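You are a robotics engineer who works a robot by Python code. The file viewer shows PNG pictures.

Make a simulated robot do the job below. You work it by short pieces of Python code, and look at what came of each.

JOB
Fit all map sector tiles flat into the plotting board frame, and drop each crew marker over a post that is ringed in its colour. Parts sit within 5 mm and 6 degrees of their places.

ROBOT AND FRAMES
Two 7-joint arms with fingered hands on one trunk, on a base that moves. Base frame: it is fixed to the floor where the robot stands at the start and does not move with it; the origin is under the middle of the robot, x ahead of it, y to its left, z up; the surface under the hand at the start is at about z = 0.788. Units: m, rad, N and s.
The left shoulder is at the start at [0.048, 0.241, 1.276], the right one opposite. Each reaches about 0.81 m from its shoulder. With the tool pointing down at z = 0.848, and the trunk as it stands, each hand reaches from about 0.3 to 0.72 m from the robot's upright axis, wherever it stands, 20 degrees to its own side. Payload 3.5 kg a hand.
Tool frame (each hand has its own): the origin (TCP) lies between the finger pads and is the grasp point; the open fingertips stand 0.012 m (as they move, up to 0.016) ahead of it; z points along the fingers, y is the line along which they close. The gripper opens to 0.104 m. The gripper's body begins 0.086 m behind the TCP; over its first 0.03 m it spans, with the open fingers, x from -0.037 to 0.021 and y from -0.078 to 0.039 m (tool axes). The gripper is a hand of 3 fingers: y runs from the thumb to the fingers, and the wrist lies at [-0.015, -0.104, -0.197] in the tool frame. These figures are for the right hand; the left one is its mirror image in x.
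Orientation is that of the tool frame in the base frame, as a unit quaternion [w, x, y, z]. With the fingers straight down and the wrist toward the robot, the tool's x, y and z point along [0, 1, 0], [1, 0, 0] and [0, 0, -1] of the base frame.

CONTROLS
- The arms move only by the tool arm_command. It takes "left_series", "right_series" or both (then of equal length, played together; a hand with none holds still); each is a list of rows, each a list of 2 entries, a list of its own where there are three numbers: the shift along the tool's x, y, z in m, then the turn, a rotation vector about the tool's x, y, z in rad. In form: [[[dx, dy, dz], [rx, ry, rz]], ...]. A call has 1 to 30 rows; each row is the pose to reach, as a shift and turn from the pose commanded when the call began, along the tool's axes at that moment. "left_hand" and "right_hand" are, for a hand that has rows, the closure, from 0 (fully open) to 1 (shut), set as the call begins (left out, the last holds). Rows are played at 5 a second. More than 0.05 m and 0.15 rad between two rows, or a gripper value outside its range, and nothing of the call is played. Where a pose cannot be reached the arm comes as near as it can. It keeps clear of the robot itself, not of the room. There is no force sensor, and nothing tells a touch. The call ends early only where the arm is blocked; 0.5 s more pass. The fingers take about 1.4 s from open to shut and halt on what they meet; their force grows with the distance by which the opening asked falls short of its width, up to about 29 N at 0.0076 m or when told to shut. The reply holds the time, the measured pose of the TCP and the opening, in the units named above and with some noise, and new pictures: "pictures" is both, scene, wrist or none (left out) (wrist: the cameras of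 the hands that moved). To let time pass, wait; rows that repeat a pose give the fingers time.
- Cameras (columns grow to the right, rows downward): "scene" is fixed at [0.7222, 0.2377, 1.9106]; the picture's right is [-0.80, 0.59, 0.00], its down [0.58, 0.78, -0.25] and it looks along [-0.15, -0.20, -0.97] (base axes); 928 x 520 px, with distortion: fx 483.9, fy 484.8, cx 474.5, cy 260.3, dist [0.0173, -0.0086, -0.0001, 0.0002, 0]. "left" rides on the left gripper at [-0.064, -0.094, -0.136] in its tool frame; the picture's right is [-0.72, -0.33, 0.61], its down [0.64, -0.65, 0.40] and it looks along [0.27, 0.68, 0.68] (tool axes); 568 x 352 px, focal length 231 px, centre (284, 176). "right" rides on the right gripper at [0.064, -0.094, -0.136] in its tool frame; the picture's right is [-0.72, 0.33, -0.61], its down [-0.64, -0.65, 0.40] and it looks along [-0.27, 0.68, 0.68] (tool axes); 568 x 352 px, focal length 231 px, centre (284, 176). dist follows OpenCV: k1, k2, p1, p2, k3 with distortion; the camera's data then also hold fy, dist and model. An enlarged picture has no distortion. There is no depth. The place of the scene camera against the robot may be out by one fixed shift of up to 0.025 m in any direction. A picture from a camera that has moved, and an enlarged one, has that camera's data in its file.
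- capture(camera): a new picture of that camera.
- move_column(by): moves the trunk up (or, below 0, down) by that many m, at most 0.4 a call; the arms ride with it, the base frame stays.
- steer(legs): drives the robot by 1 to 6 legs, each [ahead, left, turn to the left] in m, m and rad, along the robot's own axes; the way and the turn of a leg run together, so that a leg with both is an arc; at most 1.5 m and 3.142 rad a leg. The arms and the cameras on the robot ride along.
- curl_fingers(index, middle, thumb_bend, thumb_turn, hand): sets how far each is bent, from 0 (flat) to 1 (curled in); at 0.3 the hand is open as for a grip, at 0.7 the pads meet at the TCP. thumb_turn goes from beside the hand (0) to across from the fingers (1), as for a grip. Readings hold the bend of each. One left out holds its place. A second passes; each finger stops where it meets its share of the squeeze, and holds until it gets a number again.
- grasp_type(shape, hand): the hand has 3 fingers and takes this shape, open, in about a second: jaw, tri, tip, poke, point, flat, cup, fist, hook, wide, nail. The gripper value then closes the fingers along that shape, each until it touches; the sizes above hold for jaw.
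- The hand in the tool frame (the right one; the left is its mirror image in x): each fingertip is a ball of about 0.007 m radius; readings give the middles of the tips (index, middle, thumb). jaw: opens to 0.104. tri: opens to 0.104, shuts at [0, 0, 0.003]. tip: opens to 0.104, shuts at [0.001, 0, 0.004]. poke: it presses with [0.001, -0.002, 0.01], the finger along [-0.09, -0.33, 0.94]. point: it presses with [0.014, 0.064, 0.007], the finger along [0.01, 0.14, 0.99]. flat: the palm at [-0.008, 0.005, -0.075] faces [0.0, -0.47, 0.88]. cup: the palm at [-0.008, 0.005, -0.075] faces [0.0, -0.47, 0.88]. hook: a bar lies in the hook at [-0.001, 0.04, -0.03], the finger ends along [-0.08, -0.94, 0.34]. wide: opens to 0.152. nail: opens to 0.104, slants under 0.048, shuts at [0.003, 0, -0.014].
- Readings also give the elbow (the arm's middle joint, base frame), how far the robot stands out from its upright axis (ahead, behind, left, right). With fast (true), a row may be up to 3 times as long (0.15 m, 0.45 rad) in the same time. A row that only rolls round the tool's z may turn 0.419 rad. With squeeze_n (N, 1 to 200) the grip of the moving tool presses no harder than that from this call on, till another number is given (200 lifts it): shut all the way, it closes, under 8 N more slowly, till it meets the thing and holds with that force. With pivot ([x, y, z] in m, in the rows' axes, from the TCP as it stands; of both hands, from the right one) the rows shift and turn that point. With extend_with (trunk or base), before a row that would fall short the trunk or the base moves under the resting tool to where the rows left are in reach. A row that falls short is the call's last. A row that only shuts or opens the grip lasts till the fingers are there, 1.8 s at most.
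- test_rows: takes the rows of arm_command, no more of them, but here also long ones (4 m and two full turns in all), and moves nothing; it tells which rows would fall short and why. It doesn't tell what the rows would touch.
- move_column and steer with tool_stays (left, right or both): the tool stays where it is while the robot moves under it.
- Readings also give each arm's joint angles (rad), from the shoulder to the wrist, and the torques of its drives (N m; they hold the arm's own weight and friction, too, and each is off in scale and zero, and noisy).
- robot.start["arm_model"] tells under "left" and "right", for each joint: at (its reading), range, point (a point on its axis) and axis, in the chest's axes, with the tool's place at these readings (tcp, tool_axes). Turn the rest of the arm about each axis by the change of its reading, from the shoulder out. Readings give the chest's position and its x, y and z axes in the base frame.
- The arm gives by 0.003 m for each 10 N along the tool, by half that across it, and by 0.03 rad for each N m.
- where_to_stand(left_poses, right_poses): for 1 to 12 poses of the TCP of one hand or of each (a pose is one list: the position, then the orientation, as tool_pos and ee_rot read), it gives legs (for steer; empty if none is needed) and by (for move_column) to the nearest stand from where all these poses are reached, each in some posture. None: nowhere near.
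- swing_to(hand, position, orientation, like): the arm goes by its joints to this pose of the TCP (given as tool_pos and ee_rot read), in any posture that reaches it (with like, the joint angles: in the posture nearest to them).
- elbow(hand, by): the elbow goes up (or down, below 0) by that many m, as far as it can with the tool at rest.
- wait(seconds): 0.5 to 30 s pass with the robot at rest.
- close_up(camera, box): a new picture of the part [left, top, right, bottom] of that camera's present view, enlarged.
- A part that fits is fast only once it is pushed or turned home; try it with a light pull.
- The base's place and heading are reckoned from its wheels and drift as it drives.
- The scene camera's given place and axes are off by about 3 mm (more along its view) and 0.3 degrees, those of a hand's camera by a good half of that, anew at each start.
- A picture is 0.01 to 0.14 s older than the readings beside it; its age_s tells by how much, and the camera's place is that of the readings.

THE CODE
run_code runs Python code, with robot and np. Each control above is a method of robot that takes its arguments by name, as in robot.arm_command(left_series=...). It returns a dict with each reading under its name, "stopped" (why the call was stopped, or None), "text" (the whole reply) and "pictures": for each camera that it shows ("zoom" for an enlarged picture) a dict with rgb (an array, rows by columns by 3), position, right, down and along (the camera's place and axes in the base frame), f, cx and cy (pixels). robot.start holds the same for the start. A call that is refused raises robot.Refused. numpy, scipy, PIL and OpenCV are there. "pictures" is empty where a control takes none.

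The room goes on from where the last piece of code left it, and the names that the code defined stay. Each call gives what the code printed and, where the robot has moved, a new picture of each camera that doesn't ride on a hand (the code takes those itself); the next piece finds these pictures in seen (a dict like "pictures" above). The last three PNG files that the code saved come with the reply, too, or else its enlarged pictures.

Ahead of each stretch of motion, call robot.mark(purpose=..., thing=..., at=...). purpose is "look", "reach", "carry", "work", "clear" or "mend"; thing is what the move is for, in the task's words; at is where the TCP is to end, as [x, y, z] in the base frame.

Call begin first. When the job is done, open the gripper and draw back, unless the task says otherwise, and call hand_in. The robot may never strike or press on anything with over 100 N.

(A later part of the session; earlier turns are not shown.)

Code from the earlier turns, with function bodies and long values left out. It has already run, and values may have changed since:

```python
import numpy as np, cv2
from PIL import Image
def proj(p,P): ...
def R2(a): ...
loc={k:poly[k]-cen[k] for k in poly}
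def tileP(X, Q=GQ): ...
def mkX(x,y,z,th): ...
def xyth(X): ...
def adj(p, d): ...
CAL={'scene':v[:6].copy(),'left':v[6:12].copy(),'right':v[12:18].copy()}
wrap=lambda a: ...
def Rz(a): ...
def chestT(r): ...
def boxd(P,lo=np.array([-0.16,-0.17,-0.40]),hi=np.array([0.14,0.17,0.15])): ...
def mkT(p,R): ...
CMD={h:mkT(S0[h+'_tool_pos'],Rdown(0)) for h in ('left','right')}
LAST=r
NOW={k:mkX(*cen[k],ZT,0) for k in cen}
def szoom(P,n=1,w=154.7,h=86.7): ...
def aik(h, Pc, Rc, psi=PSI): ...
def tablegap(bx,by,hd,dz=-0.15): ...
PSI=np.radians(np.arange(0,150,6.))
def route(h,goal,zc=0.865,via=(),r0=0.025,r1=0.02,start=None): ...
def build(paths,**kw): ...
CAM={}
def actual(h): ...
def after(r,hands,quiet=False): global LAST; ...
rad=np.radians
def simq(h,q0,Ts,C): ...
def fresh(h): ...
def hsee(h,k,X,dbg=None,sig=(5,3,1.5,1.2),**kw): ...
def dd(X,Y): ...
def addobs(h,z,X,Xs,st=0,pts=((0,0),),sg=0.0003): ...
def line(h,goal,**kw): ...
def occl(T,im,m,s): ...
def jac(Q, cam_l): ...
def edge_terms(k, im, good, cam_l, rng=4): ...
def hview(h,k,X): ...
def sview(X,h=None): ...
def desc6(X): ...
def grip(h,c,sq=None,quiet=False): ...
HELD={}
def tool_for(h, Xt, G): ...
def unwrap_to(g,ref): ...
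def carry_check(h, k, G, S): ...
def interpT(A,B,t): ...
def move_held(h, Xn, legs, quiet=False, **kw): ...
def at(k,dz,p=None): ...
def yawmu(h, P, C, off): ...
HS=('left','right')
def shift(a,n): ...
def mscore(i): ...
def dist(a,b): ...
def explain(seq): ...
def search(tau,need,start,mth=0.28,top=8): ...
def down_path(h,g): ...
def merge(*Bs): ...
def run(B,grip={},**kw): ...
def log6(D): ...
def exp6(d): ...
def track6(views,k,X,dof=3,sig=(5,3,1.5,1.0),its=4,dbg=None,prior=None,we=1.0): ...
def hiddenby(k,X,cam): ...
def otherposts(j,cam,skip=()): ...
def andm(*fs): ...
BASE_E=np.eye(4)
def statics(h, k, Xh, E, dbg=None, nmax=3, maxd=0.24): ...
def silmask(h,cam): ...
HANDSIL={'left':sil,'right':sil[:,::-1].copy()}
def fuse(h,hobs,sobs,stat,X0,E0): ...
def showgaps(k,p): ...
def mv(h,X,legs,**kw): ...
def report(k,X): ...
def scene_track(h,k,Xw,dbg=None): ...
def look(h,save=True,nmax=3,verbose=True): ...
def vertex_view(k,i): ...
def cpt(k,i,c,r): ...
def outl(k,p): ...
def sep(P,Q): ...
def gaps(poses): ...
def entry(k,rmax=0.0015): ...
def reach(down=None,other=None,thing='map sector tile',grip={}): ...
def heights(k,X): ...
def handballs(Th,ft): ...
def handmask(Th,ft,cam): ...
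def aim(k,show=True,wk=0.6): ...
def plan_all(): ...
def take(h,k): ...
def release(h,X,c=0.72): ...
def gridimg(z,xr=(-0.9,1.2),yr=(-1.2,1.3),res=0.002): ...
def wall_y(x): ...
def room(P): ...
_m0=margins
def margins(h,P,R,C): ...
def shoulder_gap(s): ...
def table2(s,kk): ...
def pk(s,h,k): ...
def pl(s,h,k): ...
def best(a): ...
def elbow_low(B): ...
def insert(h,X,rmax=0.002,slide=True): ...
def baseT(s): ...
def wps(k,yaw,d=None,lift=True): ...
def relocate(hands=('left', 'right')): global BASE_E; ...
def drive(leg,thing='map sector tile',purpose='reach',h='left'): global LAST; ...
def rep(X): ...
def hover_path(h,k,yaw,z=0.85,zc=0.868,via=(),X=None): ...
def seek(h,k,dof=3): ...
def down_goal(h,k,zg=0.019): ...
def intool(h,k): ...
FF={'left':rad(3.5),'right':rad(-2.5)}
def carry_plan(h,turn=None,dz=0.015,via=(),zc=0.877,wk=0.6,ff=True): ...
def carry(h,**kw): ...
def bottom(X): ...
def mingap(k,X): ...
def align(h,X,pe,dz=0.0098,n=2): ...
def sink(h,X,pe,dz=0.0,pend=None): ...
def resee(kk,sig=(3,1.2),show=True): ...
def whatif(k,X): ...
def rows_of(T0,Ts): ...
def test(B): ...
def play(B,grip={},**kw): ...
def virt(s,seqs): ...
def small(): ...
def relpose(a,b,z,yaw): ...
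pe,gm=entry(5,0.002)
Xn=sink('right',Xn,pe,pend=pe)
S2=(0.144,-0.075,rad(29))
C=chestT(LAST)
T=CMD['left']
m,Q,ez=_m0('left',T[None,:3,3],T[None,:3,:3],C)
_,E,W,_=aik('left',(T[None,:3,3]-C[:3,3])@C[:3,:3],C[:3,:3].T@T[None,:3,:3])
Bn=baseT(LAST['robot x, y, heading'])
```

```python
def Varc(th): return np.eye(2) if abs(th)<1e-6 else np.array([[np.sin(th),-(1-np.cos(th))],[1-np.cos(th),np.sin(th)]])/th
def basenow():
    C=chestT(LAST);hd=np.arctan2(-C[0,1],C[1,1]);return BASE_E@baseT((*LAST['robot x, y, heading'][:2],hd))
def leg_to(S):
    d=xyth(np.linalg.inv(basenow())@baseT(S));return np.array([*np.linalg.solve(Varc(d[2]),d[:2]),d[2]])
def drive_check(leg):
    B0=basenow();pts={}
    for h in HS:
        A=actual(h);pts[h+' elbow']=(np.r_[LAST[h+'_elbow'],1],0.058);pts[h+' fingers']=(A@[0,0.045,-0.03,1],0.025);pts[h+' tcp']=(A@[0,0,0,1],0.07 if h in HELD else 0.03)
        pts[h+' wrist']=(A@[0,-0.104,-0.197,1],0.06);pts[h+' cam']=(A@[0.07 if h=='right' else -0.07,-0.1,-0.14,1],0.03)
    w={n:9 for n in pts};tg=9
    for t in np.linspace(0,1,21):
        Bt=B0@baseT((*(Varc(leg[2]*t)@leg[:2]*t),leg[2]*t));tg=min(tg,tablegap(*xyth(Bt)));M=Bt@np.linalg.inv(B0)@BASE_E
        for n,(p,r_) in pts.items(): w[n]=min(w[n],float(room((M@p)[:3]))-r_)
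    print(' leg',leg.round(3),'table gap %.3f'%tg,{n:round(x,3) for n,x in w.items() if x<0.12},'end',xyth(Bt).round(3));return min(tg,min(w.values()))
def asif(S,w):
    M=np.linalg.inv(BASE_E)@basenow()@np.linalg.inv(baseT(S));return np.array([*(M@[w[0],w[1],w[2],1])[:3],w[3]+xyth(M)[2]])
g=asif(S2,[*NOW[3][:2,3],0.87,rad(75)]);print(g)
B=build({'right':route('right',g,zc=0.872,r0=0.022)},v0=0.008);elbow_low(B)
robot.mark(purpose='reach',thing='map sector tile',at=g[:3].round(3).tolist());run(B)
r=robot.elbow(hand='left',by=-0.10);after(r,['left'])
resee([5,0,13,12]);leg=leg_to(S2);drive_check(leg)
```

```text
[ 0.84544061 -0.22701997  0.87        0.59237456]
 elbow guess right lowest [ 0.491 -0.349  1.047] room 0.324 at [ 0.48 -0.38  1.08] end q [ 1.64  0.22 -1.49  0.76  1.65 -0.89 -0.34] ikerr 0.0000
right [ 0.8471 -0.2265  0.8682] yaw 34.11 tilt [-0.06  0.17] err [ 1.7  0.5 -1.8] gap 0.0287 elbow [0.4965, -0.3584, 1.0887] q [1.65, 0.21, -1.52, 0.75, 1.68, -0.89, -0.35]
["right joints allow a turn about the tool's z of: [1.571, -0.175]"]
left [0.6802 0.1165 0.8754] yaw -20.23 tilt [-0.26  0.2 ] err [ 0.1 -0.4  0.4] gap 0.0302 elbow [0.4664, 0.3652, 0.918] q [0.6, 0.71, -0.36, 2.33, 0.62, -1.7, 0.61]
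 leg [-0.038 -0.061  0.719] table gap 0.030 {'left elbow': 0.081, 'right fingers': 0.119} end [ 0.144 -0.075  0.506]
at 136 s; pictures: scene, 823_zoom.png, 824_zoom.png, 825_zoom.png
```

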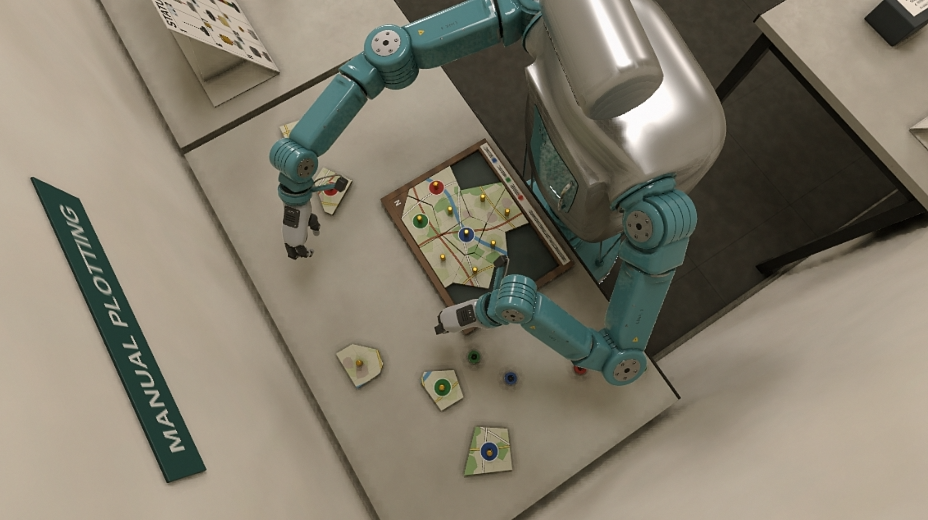

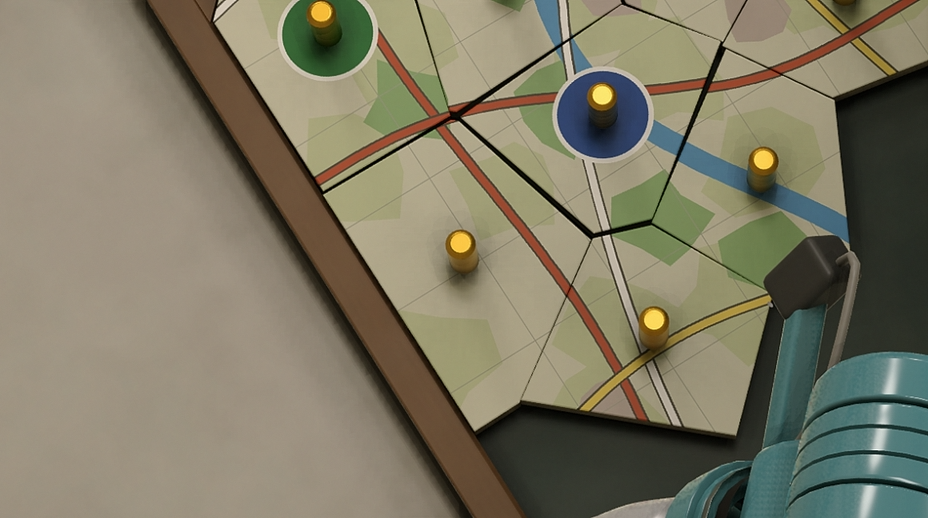

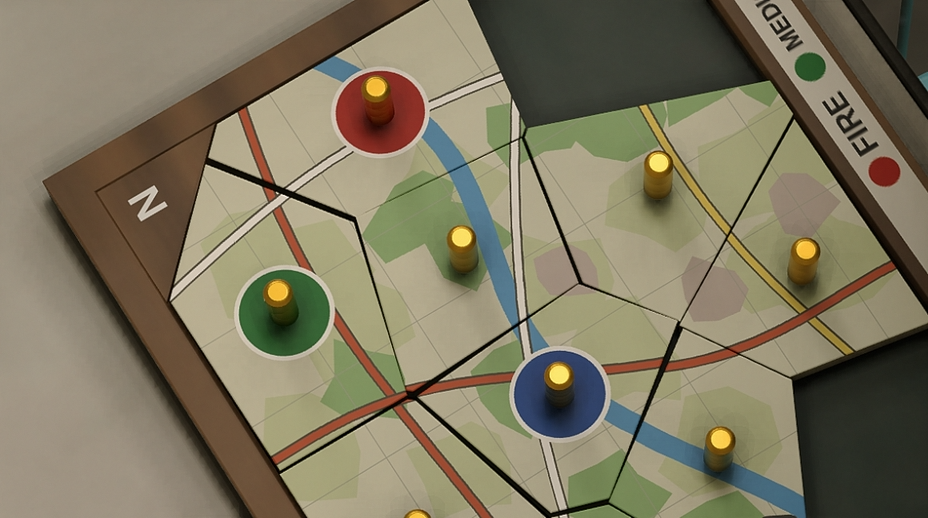

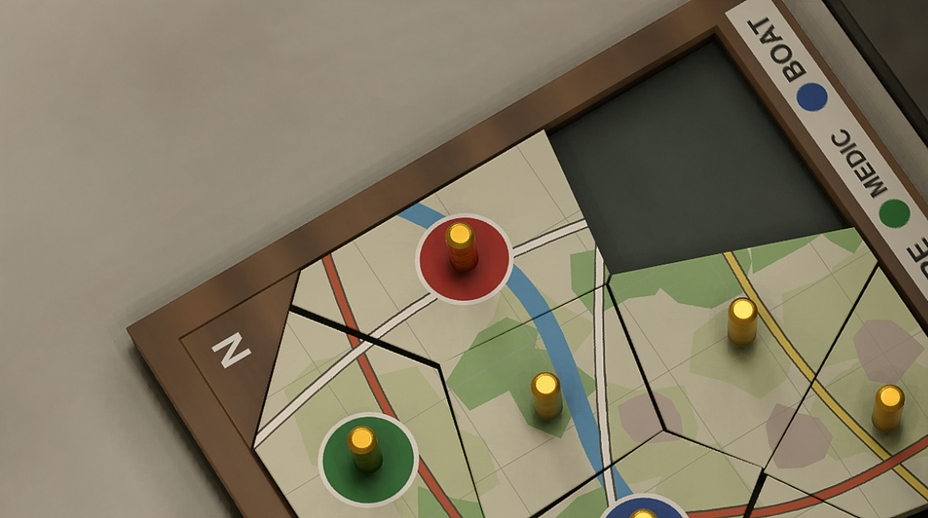

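```python
r=drive(leg,h='right');relocate();print(xyth(basenow()).round(3),'table gap %.3f'%tablegap(*xyth(basenow())))
X,info=seek('right',3);print(dd(X,rep(NOW[3])),info['v']);Image.fromarray(np.hstack([CAM['left']['rgb'],CAM['right']['rgb']])).save('view.png')
```

```text
moved [-0.0111 -0.0707  0.718 ] now [0.1466, -0.0764, 0.507] t 138.8 [0.76, 0.24, 0.503, 0.341]
left [0.4444 0.3532 0.8758] yaw 20.68 tilt [-0.08 -0.06] err [-1.4  0.3  0.8] gap 0.0302 elbow [0.1158, 0.4003, 0.9184] q [0.61, 0.71, -0.36, 2.33, 0.61, -1.7, 0.61]
right [0.7958 0.2013 0.8699] yaw 75.11 tilt [-0.15  0.08] err [-0.8 -1.4 -0.1] gap 0.0287 elbow [0.6186, -0.1283, 1.088] q [1.65, 0.21, -1.52, 0.74, 1.68, -0.89, -0.35]
 cmd check left [ 0.97  0.43 -0.29  0.06 -0.14  0.28]
 cmd check right [ 0.9  -0.97  1.08  0.17  0.05 -0.06]
  left 2 [ 5.71 -4.43 -0.42] [(0.89, 0.906, 0.36)]
  right 3 [ 2.91 -6.88 -0.36] [(0.91, 0.95, 0.23)]
  right 2 [ 4.17 -6.03 -0.4 ] [(0.93, 0.954, 0.31)]
 base error: turn 0.56 deg, at the board [-0.0003  0.001 ] rms 1.2 mm
[ 0.147 -0.079  0.514] table gap 0.026
[ 0.02 -1.02  0.3 ] [(0.91, 0.937, 0.27)]
at 139 s; pictures: scene, view.png
```

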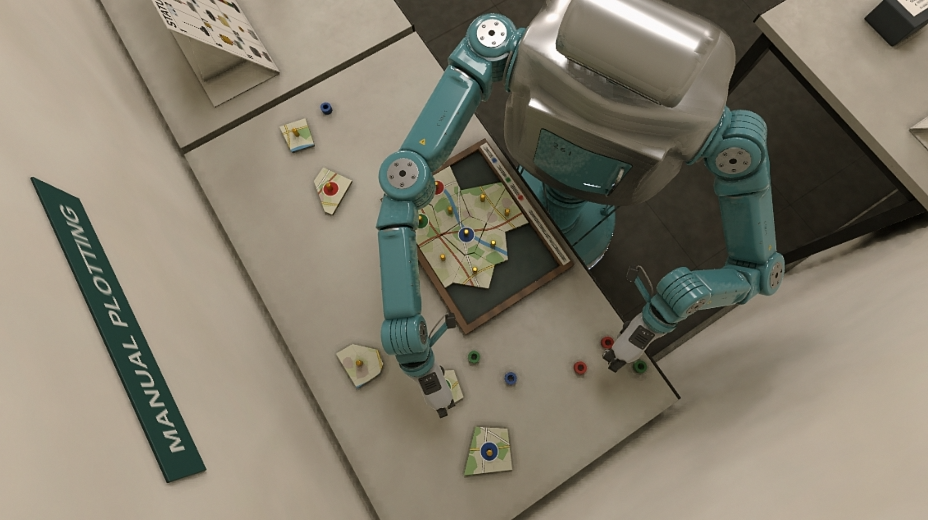

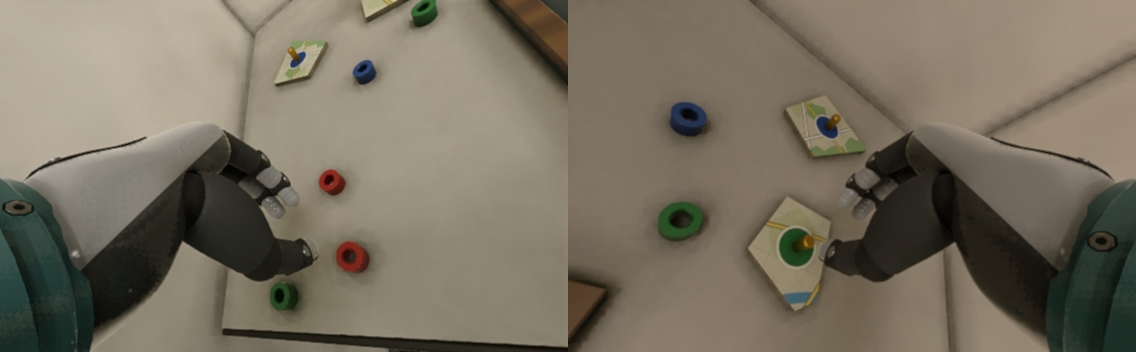

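```python
def relocate(hands=('left','right')):
    global BASE_E
    A=[];Bp=[];th=[];w=[]
    for h in hands:
        fresh(h);cam=adj(CAM[h],CAL[h]);Ei=np.linalg.inv(BASE_E);c=[]
        for j,Y in NOW.items():
            if j in [a[0] for a in HELD.values()]: continue
            Yr=Ei@Y;P=tileP(Yr,np.vstack([loc[j]*0.8,loc[j]*0.4]));uv=proj(cam,P)
            ok=(uv[:,0]>0)&(uv[:,0]<568)&(uv[:,1]>0)&(uv[:,1]<352)&((P-cam['position'])@cam['along']>0)
            ok&=HANDSIL[h][uv[:,1].clip(0,351).astype(int),uv[:,0].clip(0,567).astype(int)]==0
            d=np.linalg.norm(Yr[:3,3]-cam['position'])
            if ok.mean()>0.6 and d<0.6: c.append((d/ok.mean(),j))
        for d,j in sorted(c)[:3]:
            Yr=Ei@NOW[j];hv=hview(h,j,Yr);ms=andm(hv[0][1],silmask(h,cam));bs=(0,None,None)
            for o in ((0,0),(.006,0),(-.006,0),(0,.006),(0,-.006),(.006,.006),(-.006,.006),(.006,-.006),(-.006,-.006)):
                Y0=Yr.copy();Y0[:2,3]+=o;Y,info=track6([(hv[0][0],ms)],j,Y0,3,sig=(9,6,3,1.5))
                if info['ncc']>bs[0] and info['n']>0.3: bs=(info['ncc'],Y,info)
                if bs[0]>0.85: break
            print(' ',h,j,dd(bs[1],Yr) if bs[0] else None,bs[2]['v'] if bs[0] else '')
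            if bs[0]>0.8: A.append(bs[1][:2,3]);Bp.append(NOW[j][:2,3]);th.append(wrap(xyth(NOW[j])[2]-xyth(bs[1])[2]));w.append(1/d**2)
    if not A: print('no tiles seen');return
    A=np.array(A);Bp=np.array(Bp);th=np.average(th,weights=w);t=np.average(Bp-A@R2(th).T,axis=0,weights=w);BASE_E=mkX(t[0],t[1],0,th)
    print(' base error: turn %.2f deg, at the board'%np.degrees(th),((BASE_E@[0.53,-0.05,0,1])[:2]-[0.53,-0.05]).round(4),'res',((A@R2(th).T+t-Bp)*1e3).round(1).tolist())
relocate();FF['right']=rad(-1)
g=down_goal('right',3);r=reach(('right',g));Xn=take('right',3)
B,g=carry_plan('right');print(test(B))
Cw=BASE_E@chestT(LAST)
def chestgap(h,B):
    k,G=HELD[h];C=np.linalg.inv(chestT(LAST));return min(boxd(tileP(C@T@G,loc[k]),np.array([-0.14,-0.175,-0.42]),np.array([0.125,0.175,0.15])).min() for T in B[h][0])
print('tile to chest %.3f'%chestgap('right',B));small()
```

```text
left 2 [0.78 1.33 0.25] [(0.89, 0.908, 0.36)]
  right 3 [-0.01 -1.04  0.32] [(0.91, 0.95, 0.24)]
  right 2 [-0.77 -0.26  0.27] [(0.93, 0.954, 0.31)]
 base error: turn 0.26 deg, at the board [-0.0018  0.0028] res [[1.4, 1.8], [-0.3, -0.6], [-0.2, 0.2]]
 hand cam vs scene [-0.29 -0.57  0.01] [(0.92, 0.937, 0.26)]
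 elbow guess right lowest [ 0.607 -0.116  1.057] room 0.367 at [ 0.62 -0.12  1.08] end q [ 1.54  0.17 -1.51  0.65  1.68 -0.8  -0.45] ikerr 0.0000
right [0.7947 0.2    0.8092] yaw 75.15 tilt [-0.11  0.12] err [0.  0.9 1. ] gap 0.0287 elbow [0.608, -0.1177, 1.0566] q [1.53, 0.17, -1.49, 0.65, 1.66, -0.81, -0.45]
["right joints allow a turn about the tool's z of: [1.396, 0.0]"]
 post in tool [-2.2  0.6 18.6] [-0.46  0.84 -0.11] z 790.5 [(0.58, 0.937, 0.13)]
["right joints allow a turn about the tool's z of: [1.396, 0.0]"]
 gap 0.0053 [[0.0052, 0.0078, 0.0043], [-0.0114, 0.0073, 0.0028], [-0.0006, -0.0119, 0.0029]] t 1.5
 in tool [ -1.4    1.85 -18.57] th -166.54 tilt [ 0.25 -0.14] [(0.66, 0.935, 0.15)] | scene [-0.04  0.01  0.04] [(0.19, 0.983, 0.05)] used | statics []
 FUSED [793.22 200.73 790.17] th -1.02 tilt [-0.43  0.36] sd [0.09 0.09 1.06 0.28 0.33 0.12] maxres 1.1 cam err [ 0.6 -0.8 -0.3]
 aim 3 [ 0.31  0.09 -0.5 ] least later gaps [(0.84, 0, 6), (0.92, 0, 6), (0.92, 2, 12)]
 gaps 8:0.7/0.5 9:1.7/1.2 F:1.4/0.8
 goal [0.4425 0.0342 0.8308] yaw 169.2 clear (np.float64(8.0), 'tile 8')
 elbow guess right lowest [ 0.63  -0.234  1.04 ] room 0.338 at [ 0.64 -0.24  1.07] end q [ 1.45  0.57 -1.55  2.03  1.83 -1.22 -1.09] ikerr 0.0000
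(True, '18 rows: every row is in reach')
tile to chest 0.122
at 142 s; pictures: scene, a.png, view.png
```

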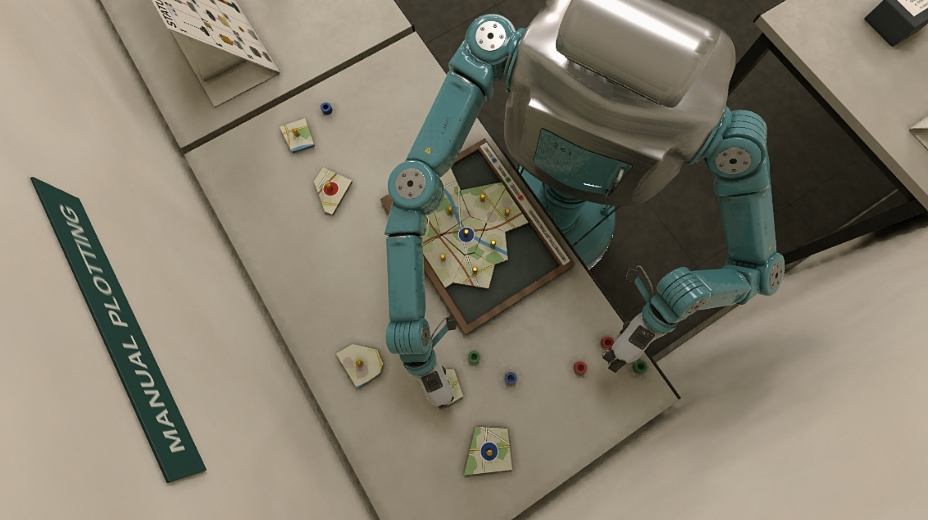

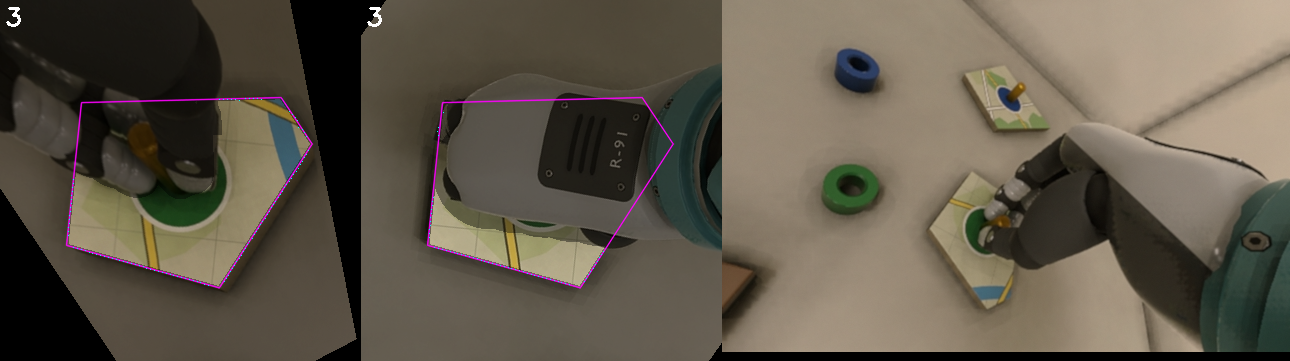

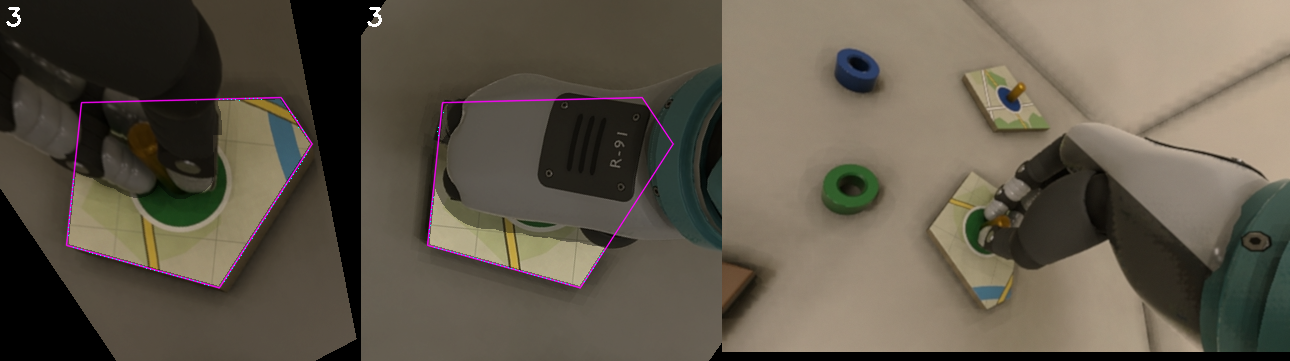

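```python
Xn=carry('right');print(LAST['right_fingertips'])
pe,gm=entry(3,0.003)
if gm>0.0017 and np.abs(dd(Xn,at(3,0,pe))).max()<5: Xn=insert('right',Xn,0.003)
small()
```

```text
aim 3 [ 0.31  0.09 -0.5 ] least later gaps [(0.84, 0, 6), (0.92, 0, 6), (0.92, 2, 12)]
 gaps 8:0.7/0.5 9:1.7/1.2 F:1.4/0.8
 goal [0.4425 0.0342 0.8308] yaw 169.2 clear (np.float64(8.0), 'tile 8')
 elbow guess right lowest [ 0.63  -0.234  1.04 ] room 0.338 at [ 0.64 -0.24  1.07] end q [ 1.45  0.57 -1.55  2.03  1.83 -1.22 -1.09] ikerr 0.0000
right [0.4417 0.0333 0.8295] yaw 169.17 tilt [-0.3   0.04] err [-0.8 -0.9 -1.3] gap 0.0044 elbow [0.6312, -0.2363, 1.0412] q [1.46, 0.56, -1.56, 2.03, 1.83, -1.21, -1.09]
["right joints allow a turn about the tool's z of: [1.222, -2.618]"]
 in tool [ -1.46   1.81 -18.6 ] th -167.31 tilt [ 2.84 -1.04] [(0.66, 0.946, 0.18)] | scene [-0.47 -0.32 -0.04] [(0.27, 0.958, 0.56)] used | statics [(8, (0.9, 0.963, 0.09)), (9, (0.75, 0.972, 0.02)), (10, (0.68, 0.936, 0.08))]
 FUSED [440.69  36.18 810.74] th 92.00 tilt [-1.97 -2.62] sd [0.1  0.19 0.19 0.17 0.23 0.11] maxres 4.3 cam err [-1.3 -0.6  0.1]
 off aim [-1.67 -1.45  0.11] dz 13.5 gaps 8:-1.0/-1.4 9:2.4/1.8 F:-0.2/-0.7
 corner heights [12.5 15.8 15.4 14.1 10.7]
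[[0.0052, 0.0078, 0.0043], [-0.0108, 0.0056, 0.0041], [-0.0001, -0.011, 0.0015]]
 entry [0.62 2.85 0.  ] gaps 8:3.6/3.4 9:2.6/2.1 F:1.9/1.3
 entry [0.62 2.85 0.  ] gaps 8:3.6/3.4 9:2.6/2.1 F:1.9/1.3
right [0.4466 0.0362 0.8189] yaw 169.17 tilt [1.96 2.44] err [ 0.9 -1.5 -1.3] gap 0.0041 elbow [0.6265, -0.2436, 1.0297] q [1.41, 0.58, -1.54, 1.99, 1.85, -1.2, -1.18]
["right joints allow a turn about the tool's z of: [1.396, -2.793]"]
 in tool [ -1.19   1.91 -18.69] th -167.86 tilt [ 1.33 -0.6 ] [(0.66, 0.934, 0.14)] | scene [-0.22 -0.14  0.07] [(0.31, 0.935, 0.07)] used | statics [(8, (0.91, 0.966, 0.06)), (9, (0.79, 0.968, 0.02)), (10, (0.62, 0.933, 0.06))]
 FUSED [443.89  40.25 801.02] th 91.64 tilt [1.08 1.31] sd [0.07 0.08 0.17 0.15 0.22 0.1 ] maxres 1.4 cam err [-1.6  0.3  0.9]
 off entry [ 0.91 -0.23 -0.25]
 off aim [ 1.53  2.61 -0.25] dz 3.8 gaps 8:3.5/3.5 9:1.5/1.3 F:2.9/2.1
 corner heights [4.3 2.6 2.9 3.6 5.3]
right [0.4451 0.0344 0.817 ] yaw 169.15 tilt [1.08 1.18] err [ 1.4 -1.1  0.6] gap 0.0041 elbow [0.6262, -0.2432, 1.0294] q [1.42, 0.58, -1.56, 2.0, 1.82, -1.2, -1.15]
["right joints allow a turn about the tool's z of: [1.396, -2.793]"]
 in tool [ -1.24   1.87 -18.77] th -168.06 tilt [ 1.06 -0.55] [(0.66, 0.937, 0.07)] | scene [ 0.06 -0.07 -0.05] [(0.28, 0.946, 0.06)] used | statics [(8, (0.91, 0.966, 0.17)), (9, (0.76, 0.974, 0.02)), (10, (0.64, 0.937, 0.06))]
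 FUSED [442.25  37.39 797.67] th 91.38 tilt [0.33 0.17] sd [0.1  0.09 0.21 0.16 0.21 0.1 ] maxres 2.0 cam err [-2.2 -0.3 -0.7]
 off aim [-0.11 -0.24 -0.51] dz 0.5 gaps 8:0.2/0.5 9:1.2/1.4 F:1.6/0.5
 corner heights [0.5 0.2 0.4 0.5 0.8]
at 148 s; pictures: scene
```

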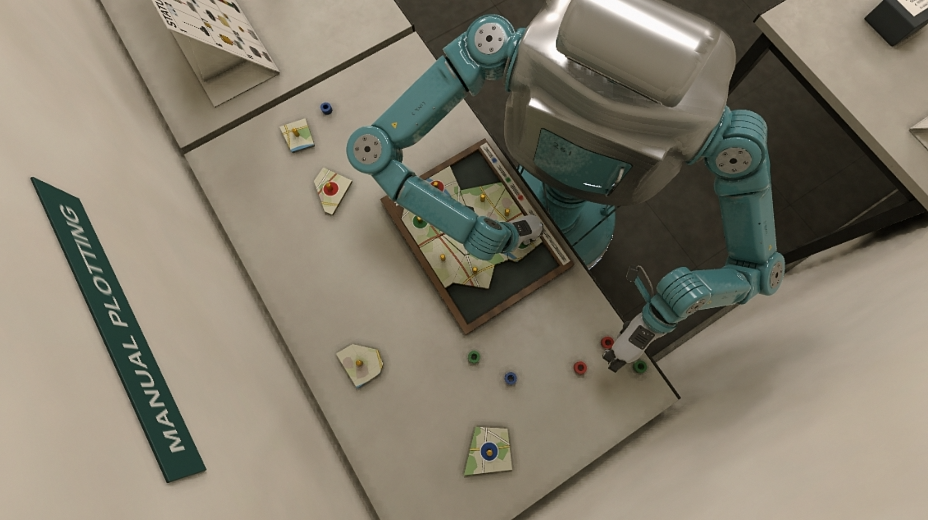

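```python
release('right',Xn)
r=reach(None,{'right':hover_path('right',1,42,z=0.845)})
resee([3,8,9,11])
g=down_goal('right',1);r=reach(('right',g));Xn=take('right',1)
Xn=carry('right');print(LAST['right_fingertips']);pe,gm=entry(1,0.003);small()
```

```text
["right joints allow a turn about the tool's z of: [1.396, -2.793]"]
 on release [0.14 0.08 0.07] off aim [ 0.03 -0.16 -0.44] dz 0.1 gaps 8:0.4/0.6 9:1.2/1.3 F:1.7/0.7
 corner heights [0.3 0.3 0.1 0.  0.1]
 elbow guess right lowest [ 0.63  -0.237  1.038] room 0.335 at [ 0.64 -0.25  1.09] end q [ 1.61  0.52 -1.53  0.84  1.42 -0.8   0.13] ikerr 0.0000
right [0.9157 0.0465 0.8453] yaw 41.93 tilt [-0.09  0.2 ] err [0.9 0.4 0.3] gap 0.0273 elbow [0.637, -0.214, 1.0809] q [1.61, 0.51, -1.54, 0.82, 1.43, -0.8, 0.12]
["right joints allow a turn about the tool's z of: [1.222, -0.349]"]
 hand cam vs scene [-0.82 -0.01 -0.15] [(0.81, 0.699, 0.09)]
 elbow guess right lowest [ 0.633 -0.207  1.063] room 0.341 at [ 0.64 -0.21  1.08] end q [ 1.54  0.48 -1.54  0.77  1.43 -0.73  0.09] ikerr 0.0000
right [0.9147 0.0456 0.8078] yaw 41.96 tilt [-0.1   0.19] err [ 1.6 -0.  -0.3] gap 0.0273 elbow [0.634, -0.2108, 1.0625] q [1.54, 0.48, -1.53, 0.76, 1.42, -0.74, 0.08]
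["right joints allow a turn about the tool's z of: [1.047, -0.175]"]
Traceback (most recent call last):
  File "code96", line 5, in <module>
    g=down_goal('right',1);r=reach(('right',g));Xn=take('right',1)
                                                   ~~~~^^^^^^^^^^^
  File "code62", line 4, in take
    X=intool(h,k);q=(np.linalg.inv(actual(h))@X)[:3,3]-GOFF[h]
  File "code76", line 18, in intool
    X,info=seek(h,k,4);print(' post in tool',((np.linalg.inv(actual(h))@X)[:3,3]*1e3).round(1),dd(X,rep(NOW[k])),'z %.1f'%(X[2,3]*1e3),info['v']);return X
           ~~~~^^^^^^^
  File "code76", line 12, in seek
    if bs[0]<0.6: raise RuntimeError('poor match')
                  ^^^^^^^^^^^^^^^^^^^^^^^^^^^^^^^^
RuntimeError: poor match
at 155 s; pictures: scene
```

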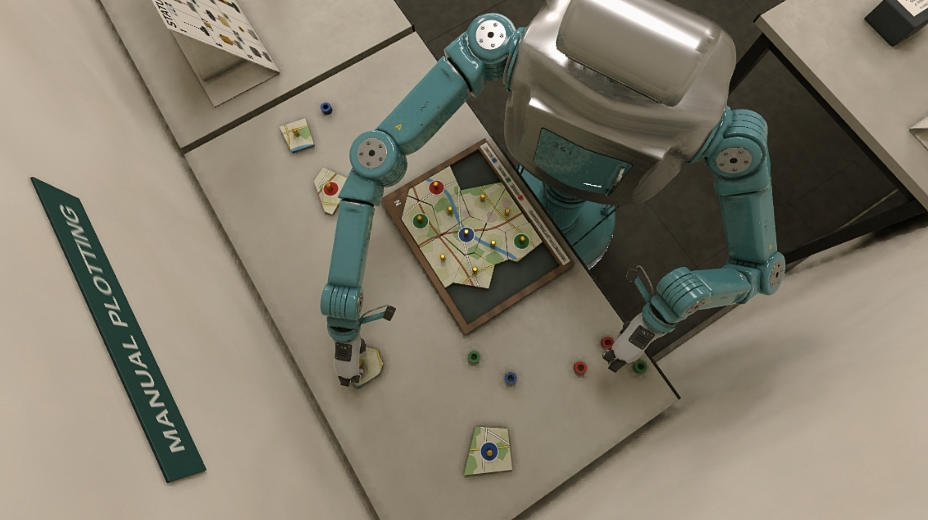

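```python
h='right';k=1;fresh(h);Yr=rep(NOW[k]);hv,z=hview(h,k,Yr);dbg=[]
for dof in (3,6):
    X,info=track6([(hv[0],andm(hv[1],silmask(h,adj(CAM[h],CAL[h]))))],k,Yr,dof,sig=(3,3,1.5,1.0),dbg=dbg);print(desc6(X),dd(X,Yr),info['v'],info['sd'],((np.linalg.inv(actual(h))@X)[:3,3]*1e3).round(1))
Image.fromarray(np.hstack(dbg+[np.vstack([z['rgb'],np.zeros((9,568,3),np.uint8)])])).save('view.png')
```

```text
[916.25  45.5  789.18] th -0.28 tilt [0. 0.] [-0.44  0.48 -0.01] [(0.58, 0.609, 0.04)] [0.04, 0.05, 0.14] [-1.1  1.2 18.7]
[916.27  45.52 788.98] th -0.27 tilt [0.05 0.24] [-0.42  0.5   0.  ] [(0.58, 0.61, 0.03)] [0.16, 0.06, 0.22, 0.19, 0.41, 0.16] [-1.1  1.2 18.9]
at 155 s; pictures: view.png
```

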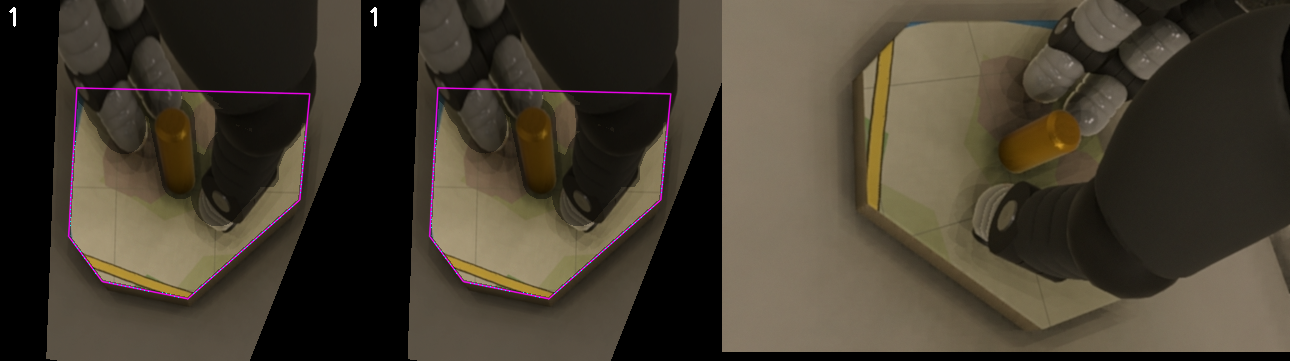

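```python
def seek(h,k,dof=3):
    fresh(h);Yr=rep(NOW[k]);hv,z=hview(h,k,Yr);bs=(0,None,None);ms=andm(hv[1],silmask(h,adj(CAM[h],CAL[h])))
    for o in ((0,0),(.004,0),(-.004,0),(0,.004),(0,-.004)):
        Y0=Yr.copy();Y0[:2,3]+=o;Y,info=track6([(hv[0],ms)],k,Y0,dof,sig=(7,5,3,1.5,1.0))
        if info['ncc']>bs[0]: bs=(info['ncc'],Y,info)
        if info['ncc']>0.8: break
    if bs[0]<0.45: raise RuntimeError('poor match')
    return bs[1],bs[2]
Xn=take('right',1)
Xn=carry('right');print(LAST['right_fingertips']);pe,gm=entry(1,0.003);small()
```

```text
post in tool [-1.1  0.5 18.3] [-0.94  0.   -1.15] z 789.5 [(0.59, 0.508, 0.24)]
["right joints allow a turn about the tool's z of: [1.047, -0.175]"]
 gap 0.0 [[0.0061, 0.0078, 0.0051], [-0.0111, 0.0089, 0.0034], [-0.0004, -0.01, 0.003]] t 1.6
 in tool [ -2.52   0.87 -18.97] th -130.66 tilt [-0.23 -0.16] [(0.68, 0.784, 0.04)] | scene [-0.09  0.11 -0.03] [(0.43, 0.963, 0.1)] used | statics []
 FUSED [913.31  46.91 788.52] th 1.32 tilt [0.21 0.08] sd [0.15 0.15 0.92 0.26 0.28 0.09] maxres 0.9 cam err [ 0.3 -0.5 -0.6]
 aim 1 [ 0.15  0.26 -0.05] least later gaps [(0.85, 0, 6), (0.92, 0, 6), (0.92, 2, 12)]
 gaps 3:1.2/1.4 9:1.5/0.7 11:1.5/1.5 F:0.6/0.6
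 goal [0.5277 0.0906 0.8312] yaw 129.4 clear (np.float64(7.0), 'tile 3')
 elbow guess right lowest [ 0.633 -0.254  1.055] room 0.336 at [ 0.64 -0.25  1.1 ] end q [ 1.49  0.64 -1.55  1.9   1.67 -0.95 -0.61] ikerr 0.0000
right [0.5275 0.0895 0.8303] yaw 129.38 tilt [0.13 0.04] err [-0.2 -1.2 -0.9] gap 0.0 elbow [0.6351, -0.2574, 1.0562] q [1.5, 0.64, -1.56, 1.9, 1.67, -0.94, -0.61]
["right joints allow a turn about the tool's z of: [2.967, -2.793]"]
 in tool [ -2.91   3.44 -18.41] th -129.33 tilt [ 0.71 -4.44] [(0.71, 0.573, 0.17)] | scene [-0.95  3.36 -2.3 ] [(0.36, 0.141, 0.07)] NOT used | statics [(9, (0.96, 0.978, 0.08)), (3, (0.92, 0.977, 0.11)), (11, (0.51, 0.979, 0.04))]
 FUSED [528.82  92.62 811.6 ] th 90.23 tilt [-3.29  3.05] sd [0.25 0.13 0.3  0.22 0.47 0.18] maxres 1.4 cam err [-0.7  1.1 -0.3]
 off aim [ 1.13 -1.76  2.23] dz 14.4 gaps 3:1.6/1.0 9:0.5/-1.7 11:0.6/-1.7 F:0.4/4.0
 corner heights [18.1 18.4 17.  12.3  9.7 14.5]
[[0.0063, 0.0067, 0.0045], [-0.0111, 0.0089, 0.0034], [-0.0009, -0.0089, 0.0034]]
 entry [ 0.35  0.29 -0.04] gaps 3:1.6/1.9 9:1.8/1.1 11:1.5/1.5 F:0.3/0.3
at 160 s; pictures: scene
```

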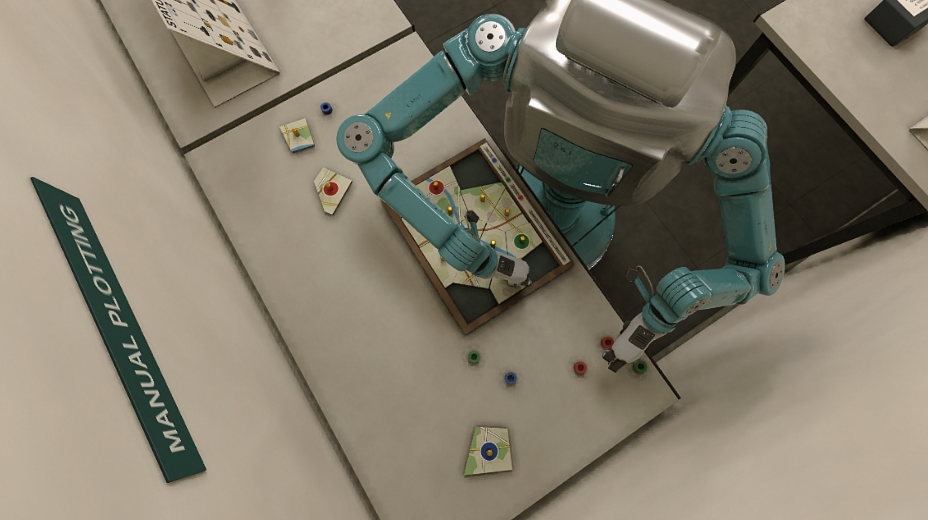

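```python
def score(i): v=i['v'][0];return v[1]-1.5*max(0,v[2]-0.05) if v[0]>0.1 else -1
def best_fit(views,k,starts,dof,dbg=None,good=0.85):
    c=[]
    for X0,sig in starts:
        d=[];X,i=track6(views,k,X0,dof,sig=sig,dbg=d,its=5);c.append((score(i),len(c),X,i,d))
        if c[-1][0]>good: break
    s,_,X,i,d=max(c,key=lambda a:a[0])
    if dbg is not None: dbg+=d
    return X,i,c
def look(h,save=True,nmax=3,verbose=True):
    k,G=HELD[h];A=fresh(h);X0=A@G;dbg=[];hv,z=hview(h,k,X0);hv=(hv[0],andm(hv[1],silmask(h,adj(CAM[h],CAL[h]))))
    f_=(3,3,2,1.5,1.0);st=[(X0,(7,5,3,3,1.5,1.0)),(X0,f_)]+[(X0@mkX(0,0,0,rad(a)),f_) for a in (-3,3,-6,6)]
    if GRIP0.get(h) is not None: st+=[(A@GRIP0[h]@mkX(0,0,0,rad(a)),f_) for a in (0,-3,3)]
    Xh,ih,c=best_fit([hv],k,st,6,dbg)
    G2=np.linalg.inv(A)@Xh;HELD[h]=(k,G2);Xw=BASE_E@Xh
    stat=statics(h,k,Xh,BASE_E,None,nmax) if nmax else []
    X1=fuse(h,ih['obs'],None,stat,Xw,BASE_E)[0]
    p=szoom(X1[:3,3]);vw=[(p,handmask(X1@np.linalg.inv(G2),LAST[h+'_fingertips'],p[0]['position']))]
    st=[(X1,(2,1.5,1.0))]+([] if stat else [(mkX(*o,0,0)@X1,(5,3,1.5,1.0)) for o in ((0,0),(.002,.002),(-.002,.002),(.002,-.002),(-.002,-.002))])
    Xs,isn,_=best_fit(vw,k,st,3,dbg,0.8)
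    sok=isn['ncc']>0.55 and isn['n']>0.12 and isn['v'][0][2]<0.3 and np.abs(dd(Xs,X1)/([1.2,1.2,0.8] if stat else [5,5,1.0])).max()<1
    X,E,sd,res,vv=fuse(h,ih['obs'],isn['obs'] if sok else None,stat,Xw,BASE_E);LOOKE[h]=E
    if verbose:
        print(' in tool',desc6(np.diag([1,-1,-1,1.])@G2),ih['v'],'| scene',dd(Xs,X),isn['v'],'used' if sok else 'NOT used','| statics',[(j,v_) for j,_,v_ in stat])
        print(' FUSED',desc6(X),'sd',sd,'maxres %.1f'%abs(res).max(),'cam err',(vv[:3]*1e3).round(1))
    if save:
        cam=np.vstack([z['rgb'],np.zeros((9,568,3),np.uint8)]);Image.fromarray(np.hstack(dbg[:2]+[cam])).save('a.png')
    return X
LOOKE={};GRIP0={'right':np.linalg.inv(np.diag([1,-1,-1,1.]))@mkT([-0.00252,0.00087,-0.01897],Rz(rad(-130.66)))}
Image.open('a.png').save('before.png')
Xn=look('right');report(1,Xn);heights(1,Xn);small()
```

```text
in tool [ -3.36   0.78 -18.6 ] th -131.04 tilt [1.48 1.83] [(0.64, 0.823, 0.04)] | scene [ 1.14  1.05 -0.25] [(0.36, 0.157, 0.07)] NOT used | statics [(9, (0.96, 0.978, 0.08)), (3, (0.92, 0.978, 0.11)), (11, (0.51, 0.979, 0.04))]
 FUSED [527.46  94.96 811.41] th 88.50 tilt [ 0.15 -2.28] sd [0.17 0.12 0.25 0.19 0.33 0.14] maxres 1.4 cam err [-0.7  1.1 -0.3]
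 off aim [-0.23  0.59  0.51] dz 14.2 gaps 3:1.5/1.5 9:2.1/1.0 11:2.3/1.8 F:-0.4/0.4
 corner heights [12.4 12.8 14.2 16.1 16.4 12.7]
at 160 s; pictures: a.png, view.png
```

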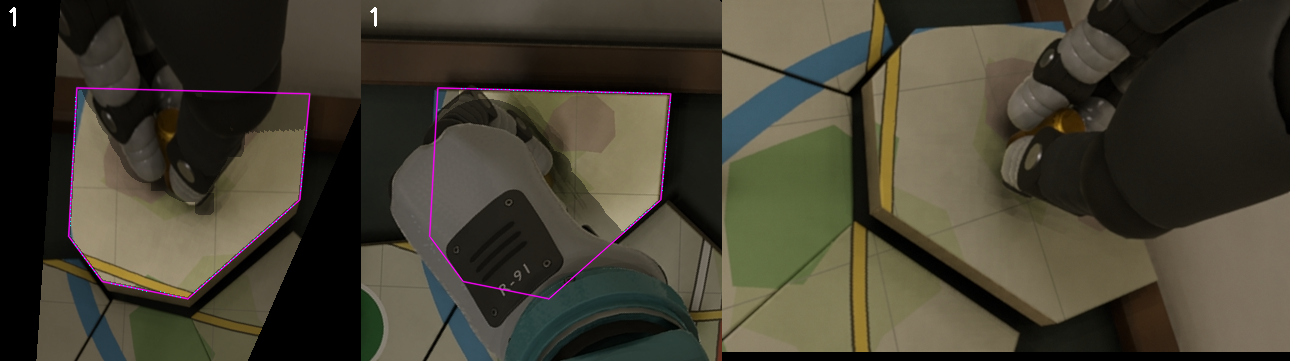

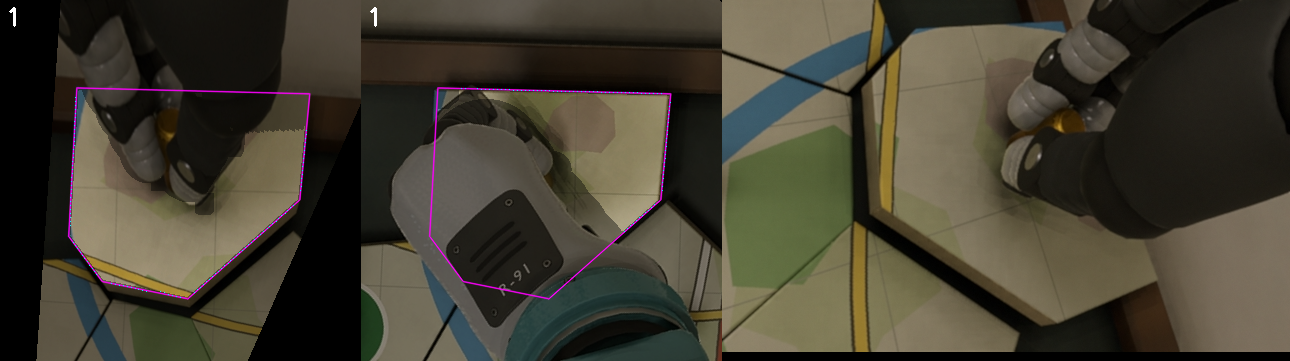

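```python
import inspect
Xn=align('right',Xn,pe)
```

```text
right [0.5295 0.0904 0.826 ] yaw 128.69 tilt [-0.23  2.2 ] err [ 0.5  0.1 -0.8] gap 0.0 elbow [0.6346, -0.2583, 1.05] q [1.48, 0.64, -1.55, 1.87, 1.71, -0.94, -0.65]
["right joints allow a turn about the tool's z of: [2.967, -2.793]"]
 in tool [ -3.39   0.82 -18.58] th -131.04 tilt [1.51 1.93] [(0.64, 0.818, 0.05)] | scene [ 0.9   1.08 -0.3 ] [(0.31, -0.16, 0.08)] NOT used | statics [(9, (0.95, 0.976, 0.07)), (3, (0.92, 0.978, 0.1)), (11, (0.51, 0.975, 0.03))]
 FUSED [527.94  94.38 807.45] th 87.98 tilt [-0.17 -0.22] sd [0.17 0.12 0.25 0.19 0.33 0.14] maxres 1.3 cam err [-1.4 -0.4  0. ]
 off entry [-0.1  -0.27  0.02] min gap 0.8
 off aim [ 0.25  0.01 -0.02] dz 10.2 gaps 3:1.4/1.6 9:1.5/0.8 11:1.3/1.4 F:0.6/0.6
 corner heights [10.1 10.2 10.4 10.5 10.4 10. ]
at 161 s; pictures: scene, a.png
```

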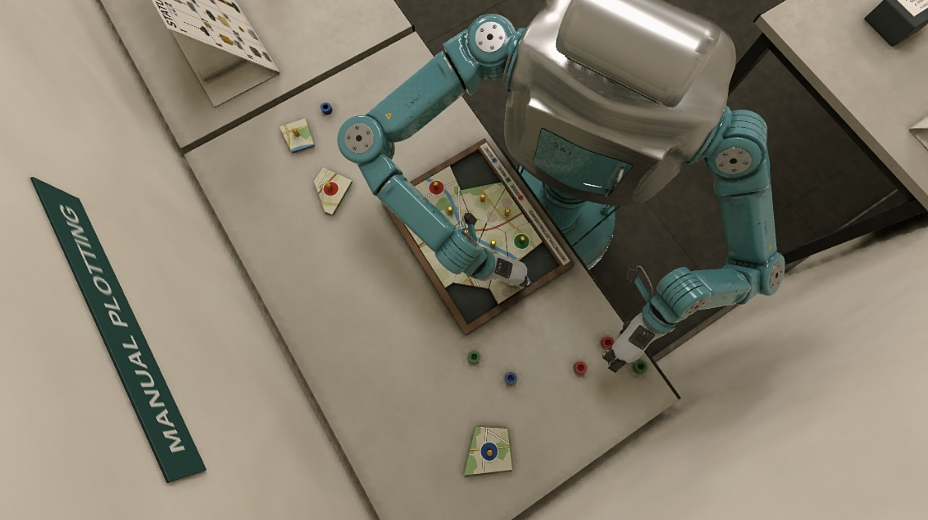

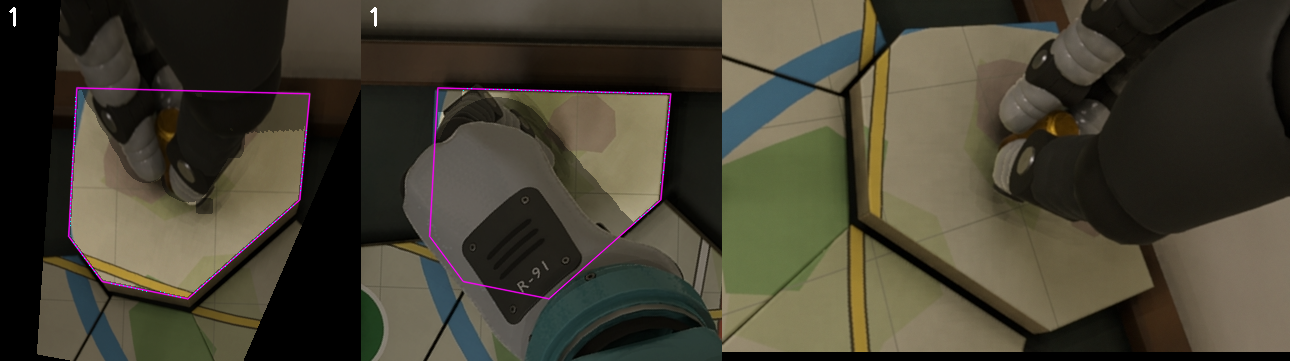

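```python
Xn=sink('right',Xn,pe)
```

```text
right [0.5294 0.0881 0.8164] yaw 128.76 tilt [0.02 2.67] err [ 0.6 -2.3 -0.2] gap 0.0 elbow [0.6311, -0.2621, 1.0446] q [1.45, 0.64, -1.55, 1.86, 1.71, -0.93, -0.67]
["right joints allow a turn about the tool's z of: [2.967, -2.793]"]
 in tool [ -3.36   0.71 -18.79] th -131.91 tilt [0.95 2.02] [(0.64, 0.853, 0.06)] | scene [-0.19  0.08 -0.11] [(0.28, 0.161, 0.03)] NOT used | statics [(9, (0.94, 0.982, 0.08)), (3, (0.91, 0.978, 0.11)), (11, (0.5, 0.981, 0.04))]
 FUSED [527.59  93.48 797.93] th 87.09 tilt [0.63 0.47] sd [0.16 0.12 0.25 0.19 0.31 0.13] maxres 1.2 cam err [-1.7  0.8  0.3]
 off aim [-0.1  -0.89 -0.91] dz 0.7 gaps 3:0.4/1.0 9:0.4/0.1 11:0.4/1.3 F:2.3/0.9
 corner heights [0.9 0.6 0.2 0.2 0.6 1.5]
at 162 s; pictures: scene, a.png
```

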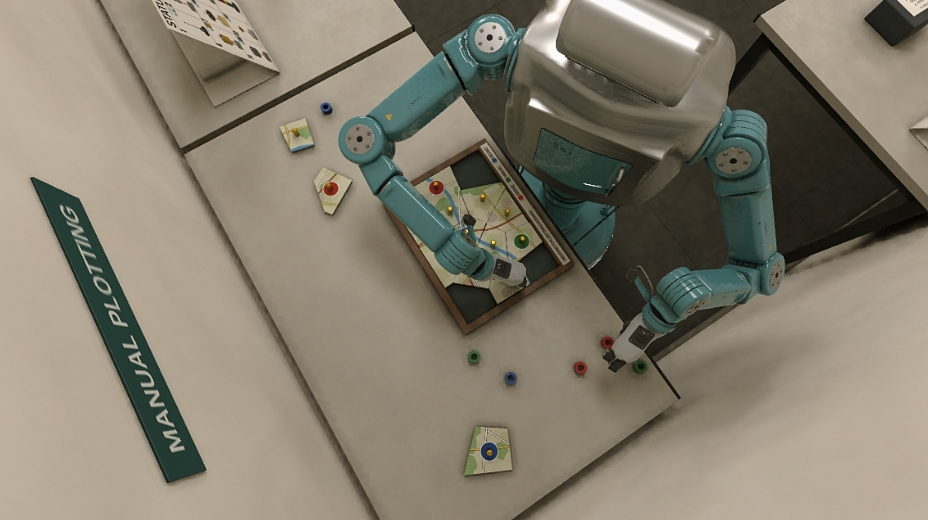

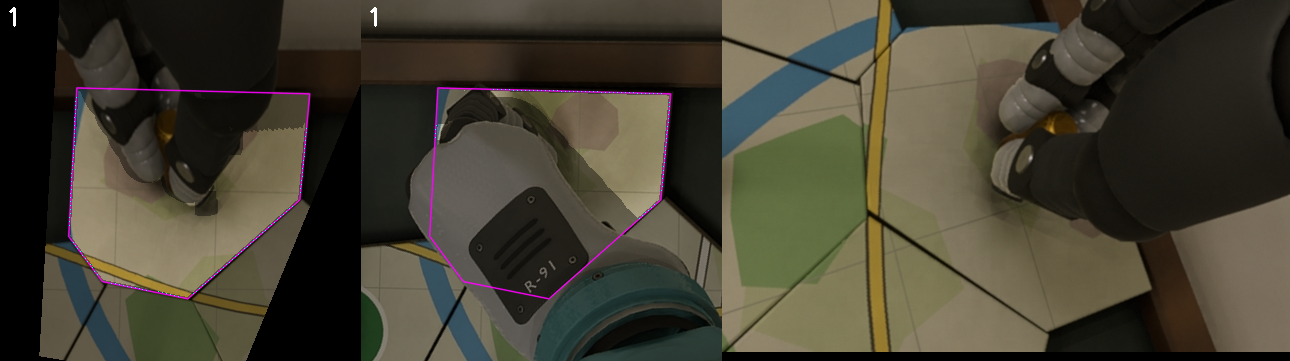

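```python
whatif(1,Xn)
```

```text
2 [-0.6 -0.1 -0.1] 12:0.9/1.0 10:1.0/1.2 F:0.8/0.6 F:0.3/0.2
6 [0.5 0.6 0. ] 11:2.1/1.9 0:0.8/0.9 1:1.5/0.8 F:0.4/0.5 F:0.2/0.3
7 [-0.1  0.2 -0.4] 1:1.1/1.8 3:1.7/1.0 F:1.0/0.4 F:1.0/0.5
at 162 s; pictures: none, as the robot has not moved
```

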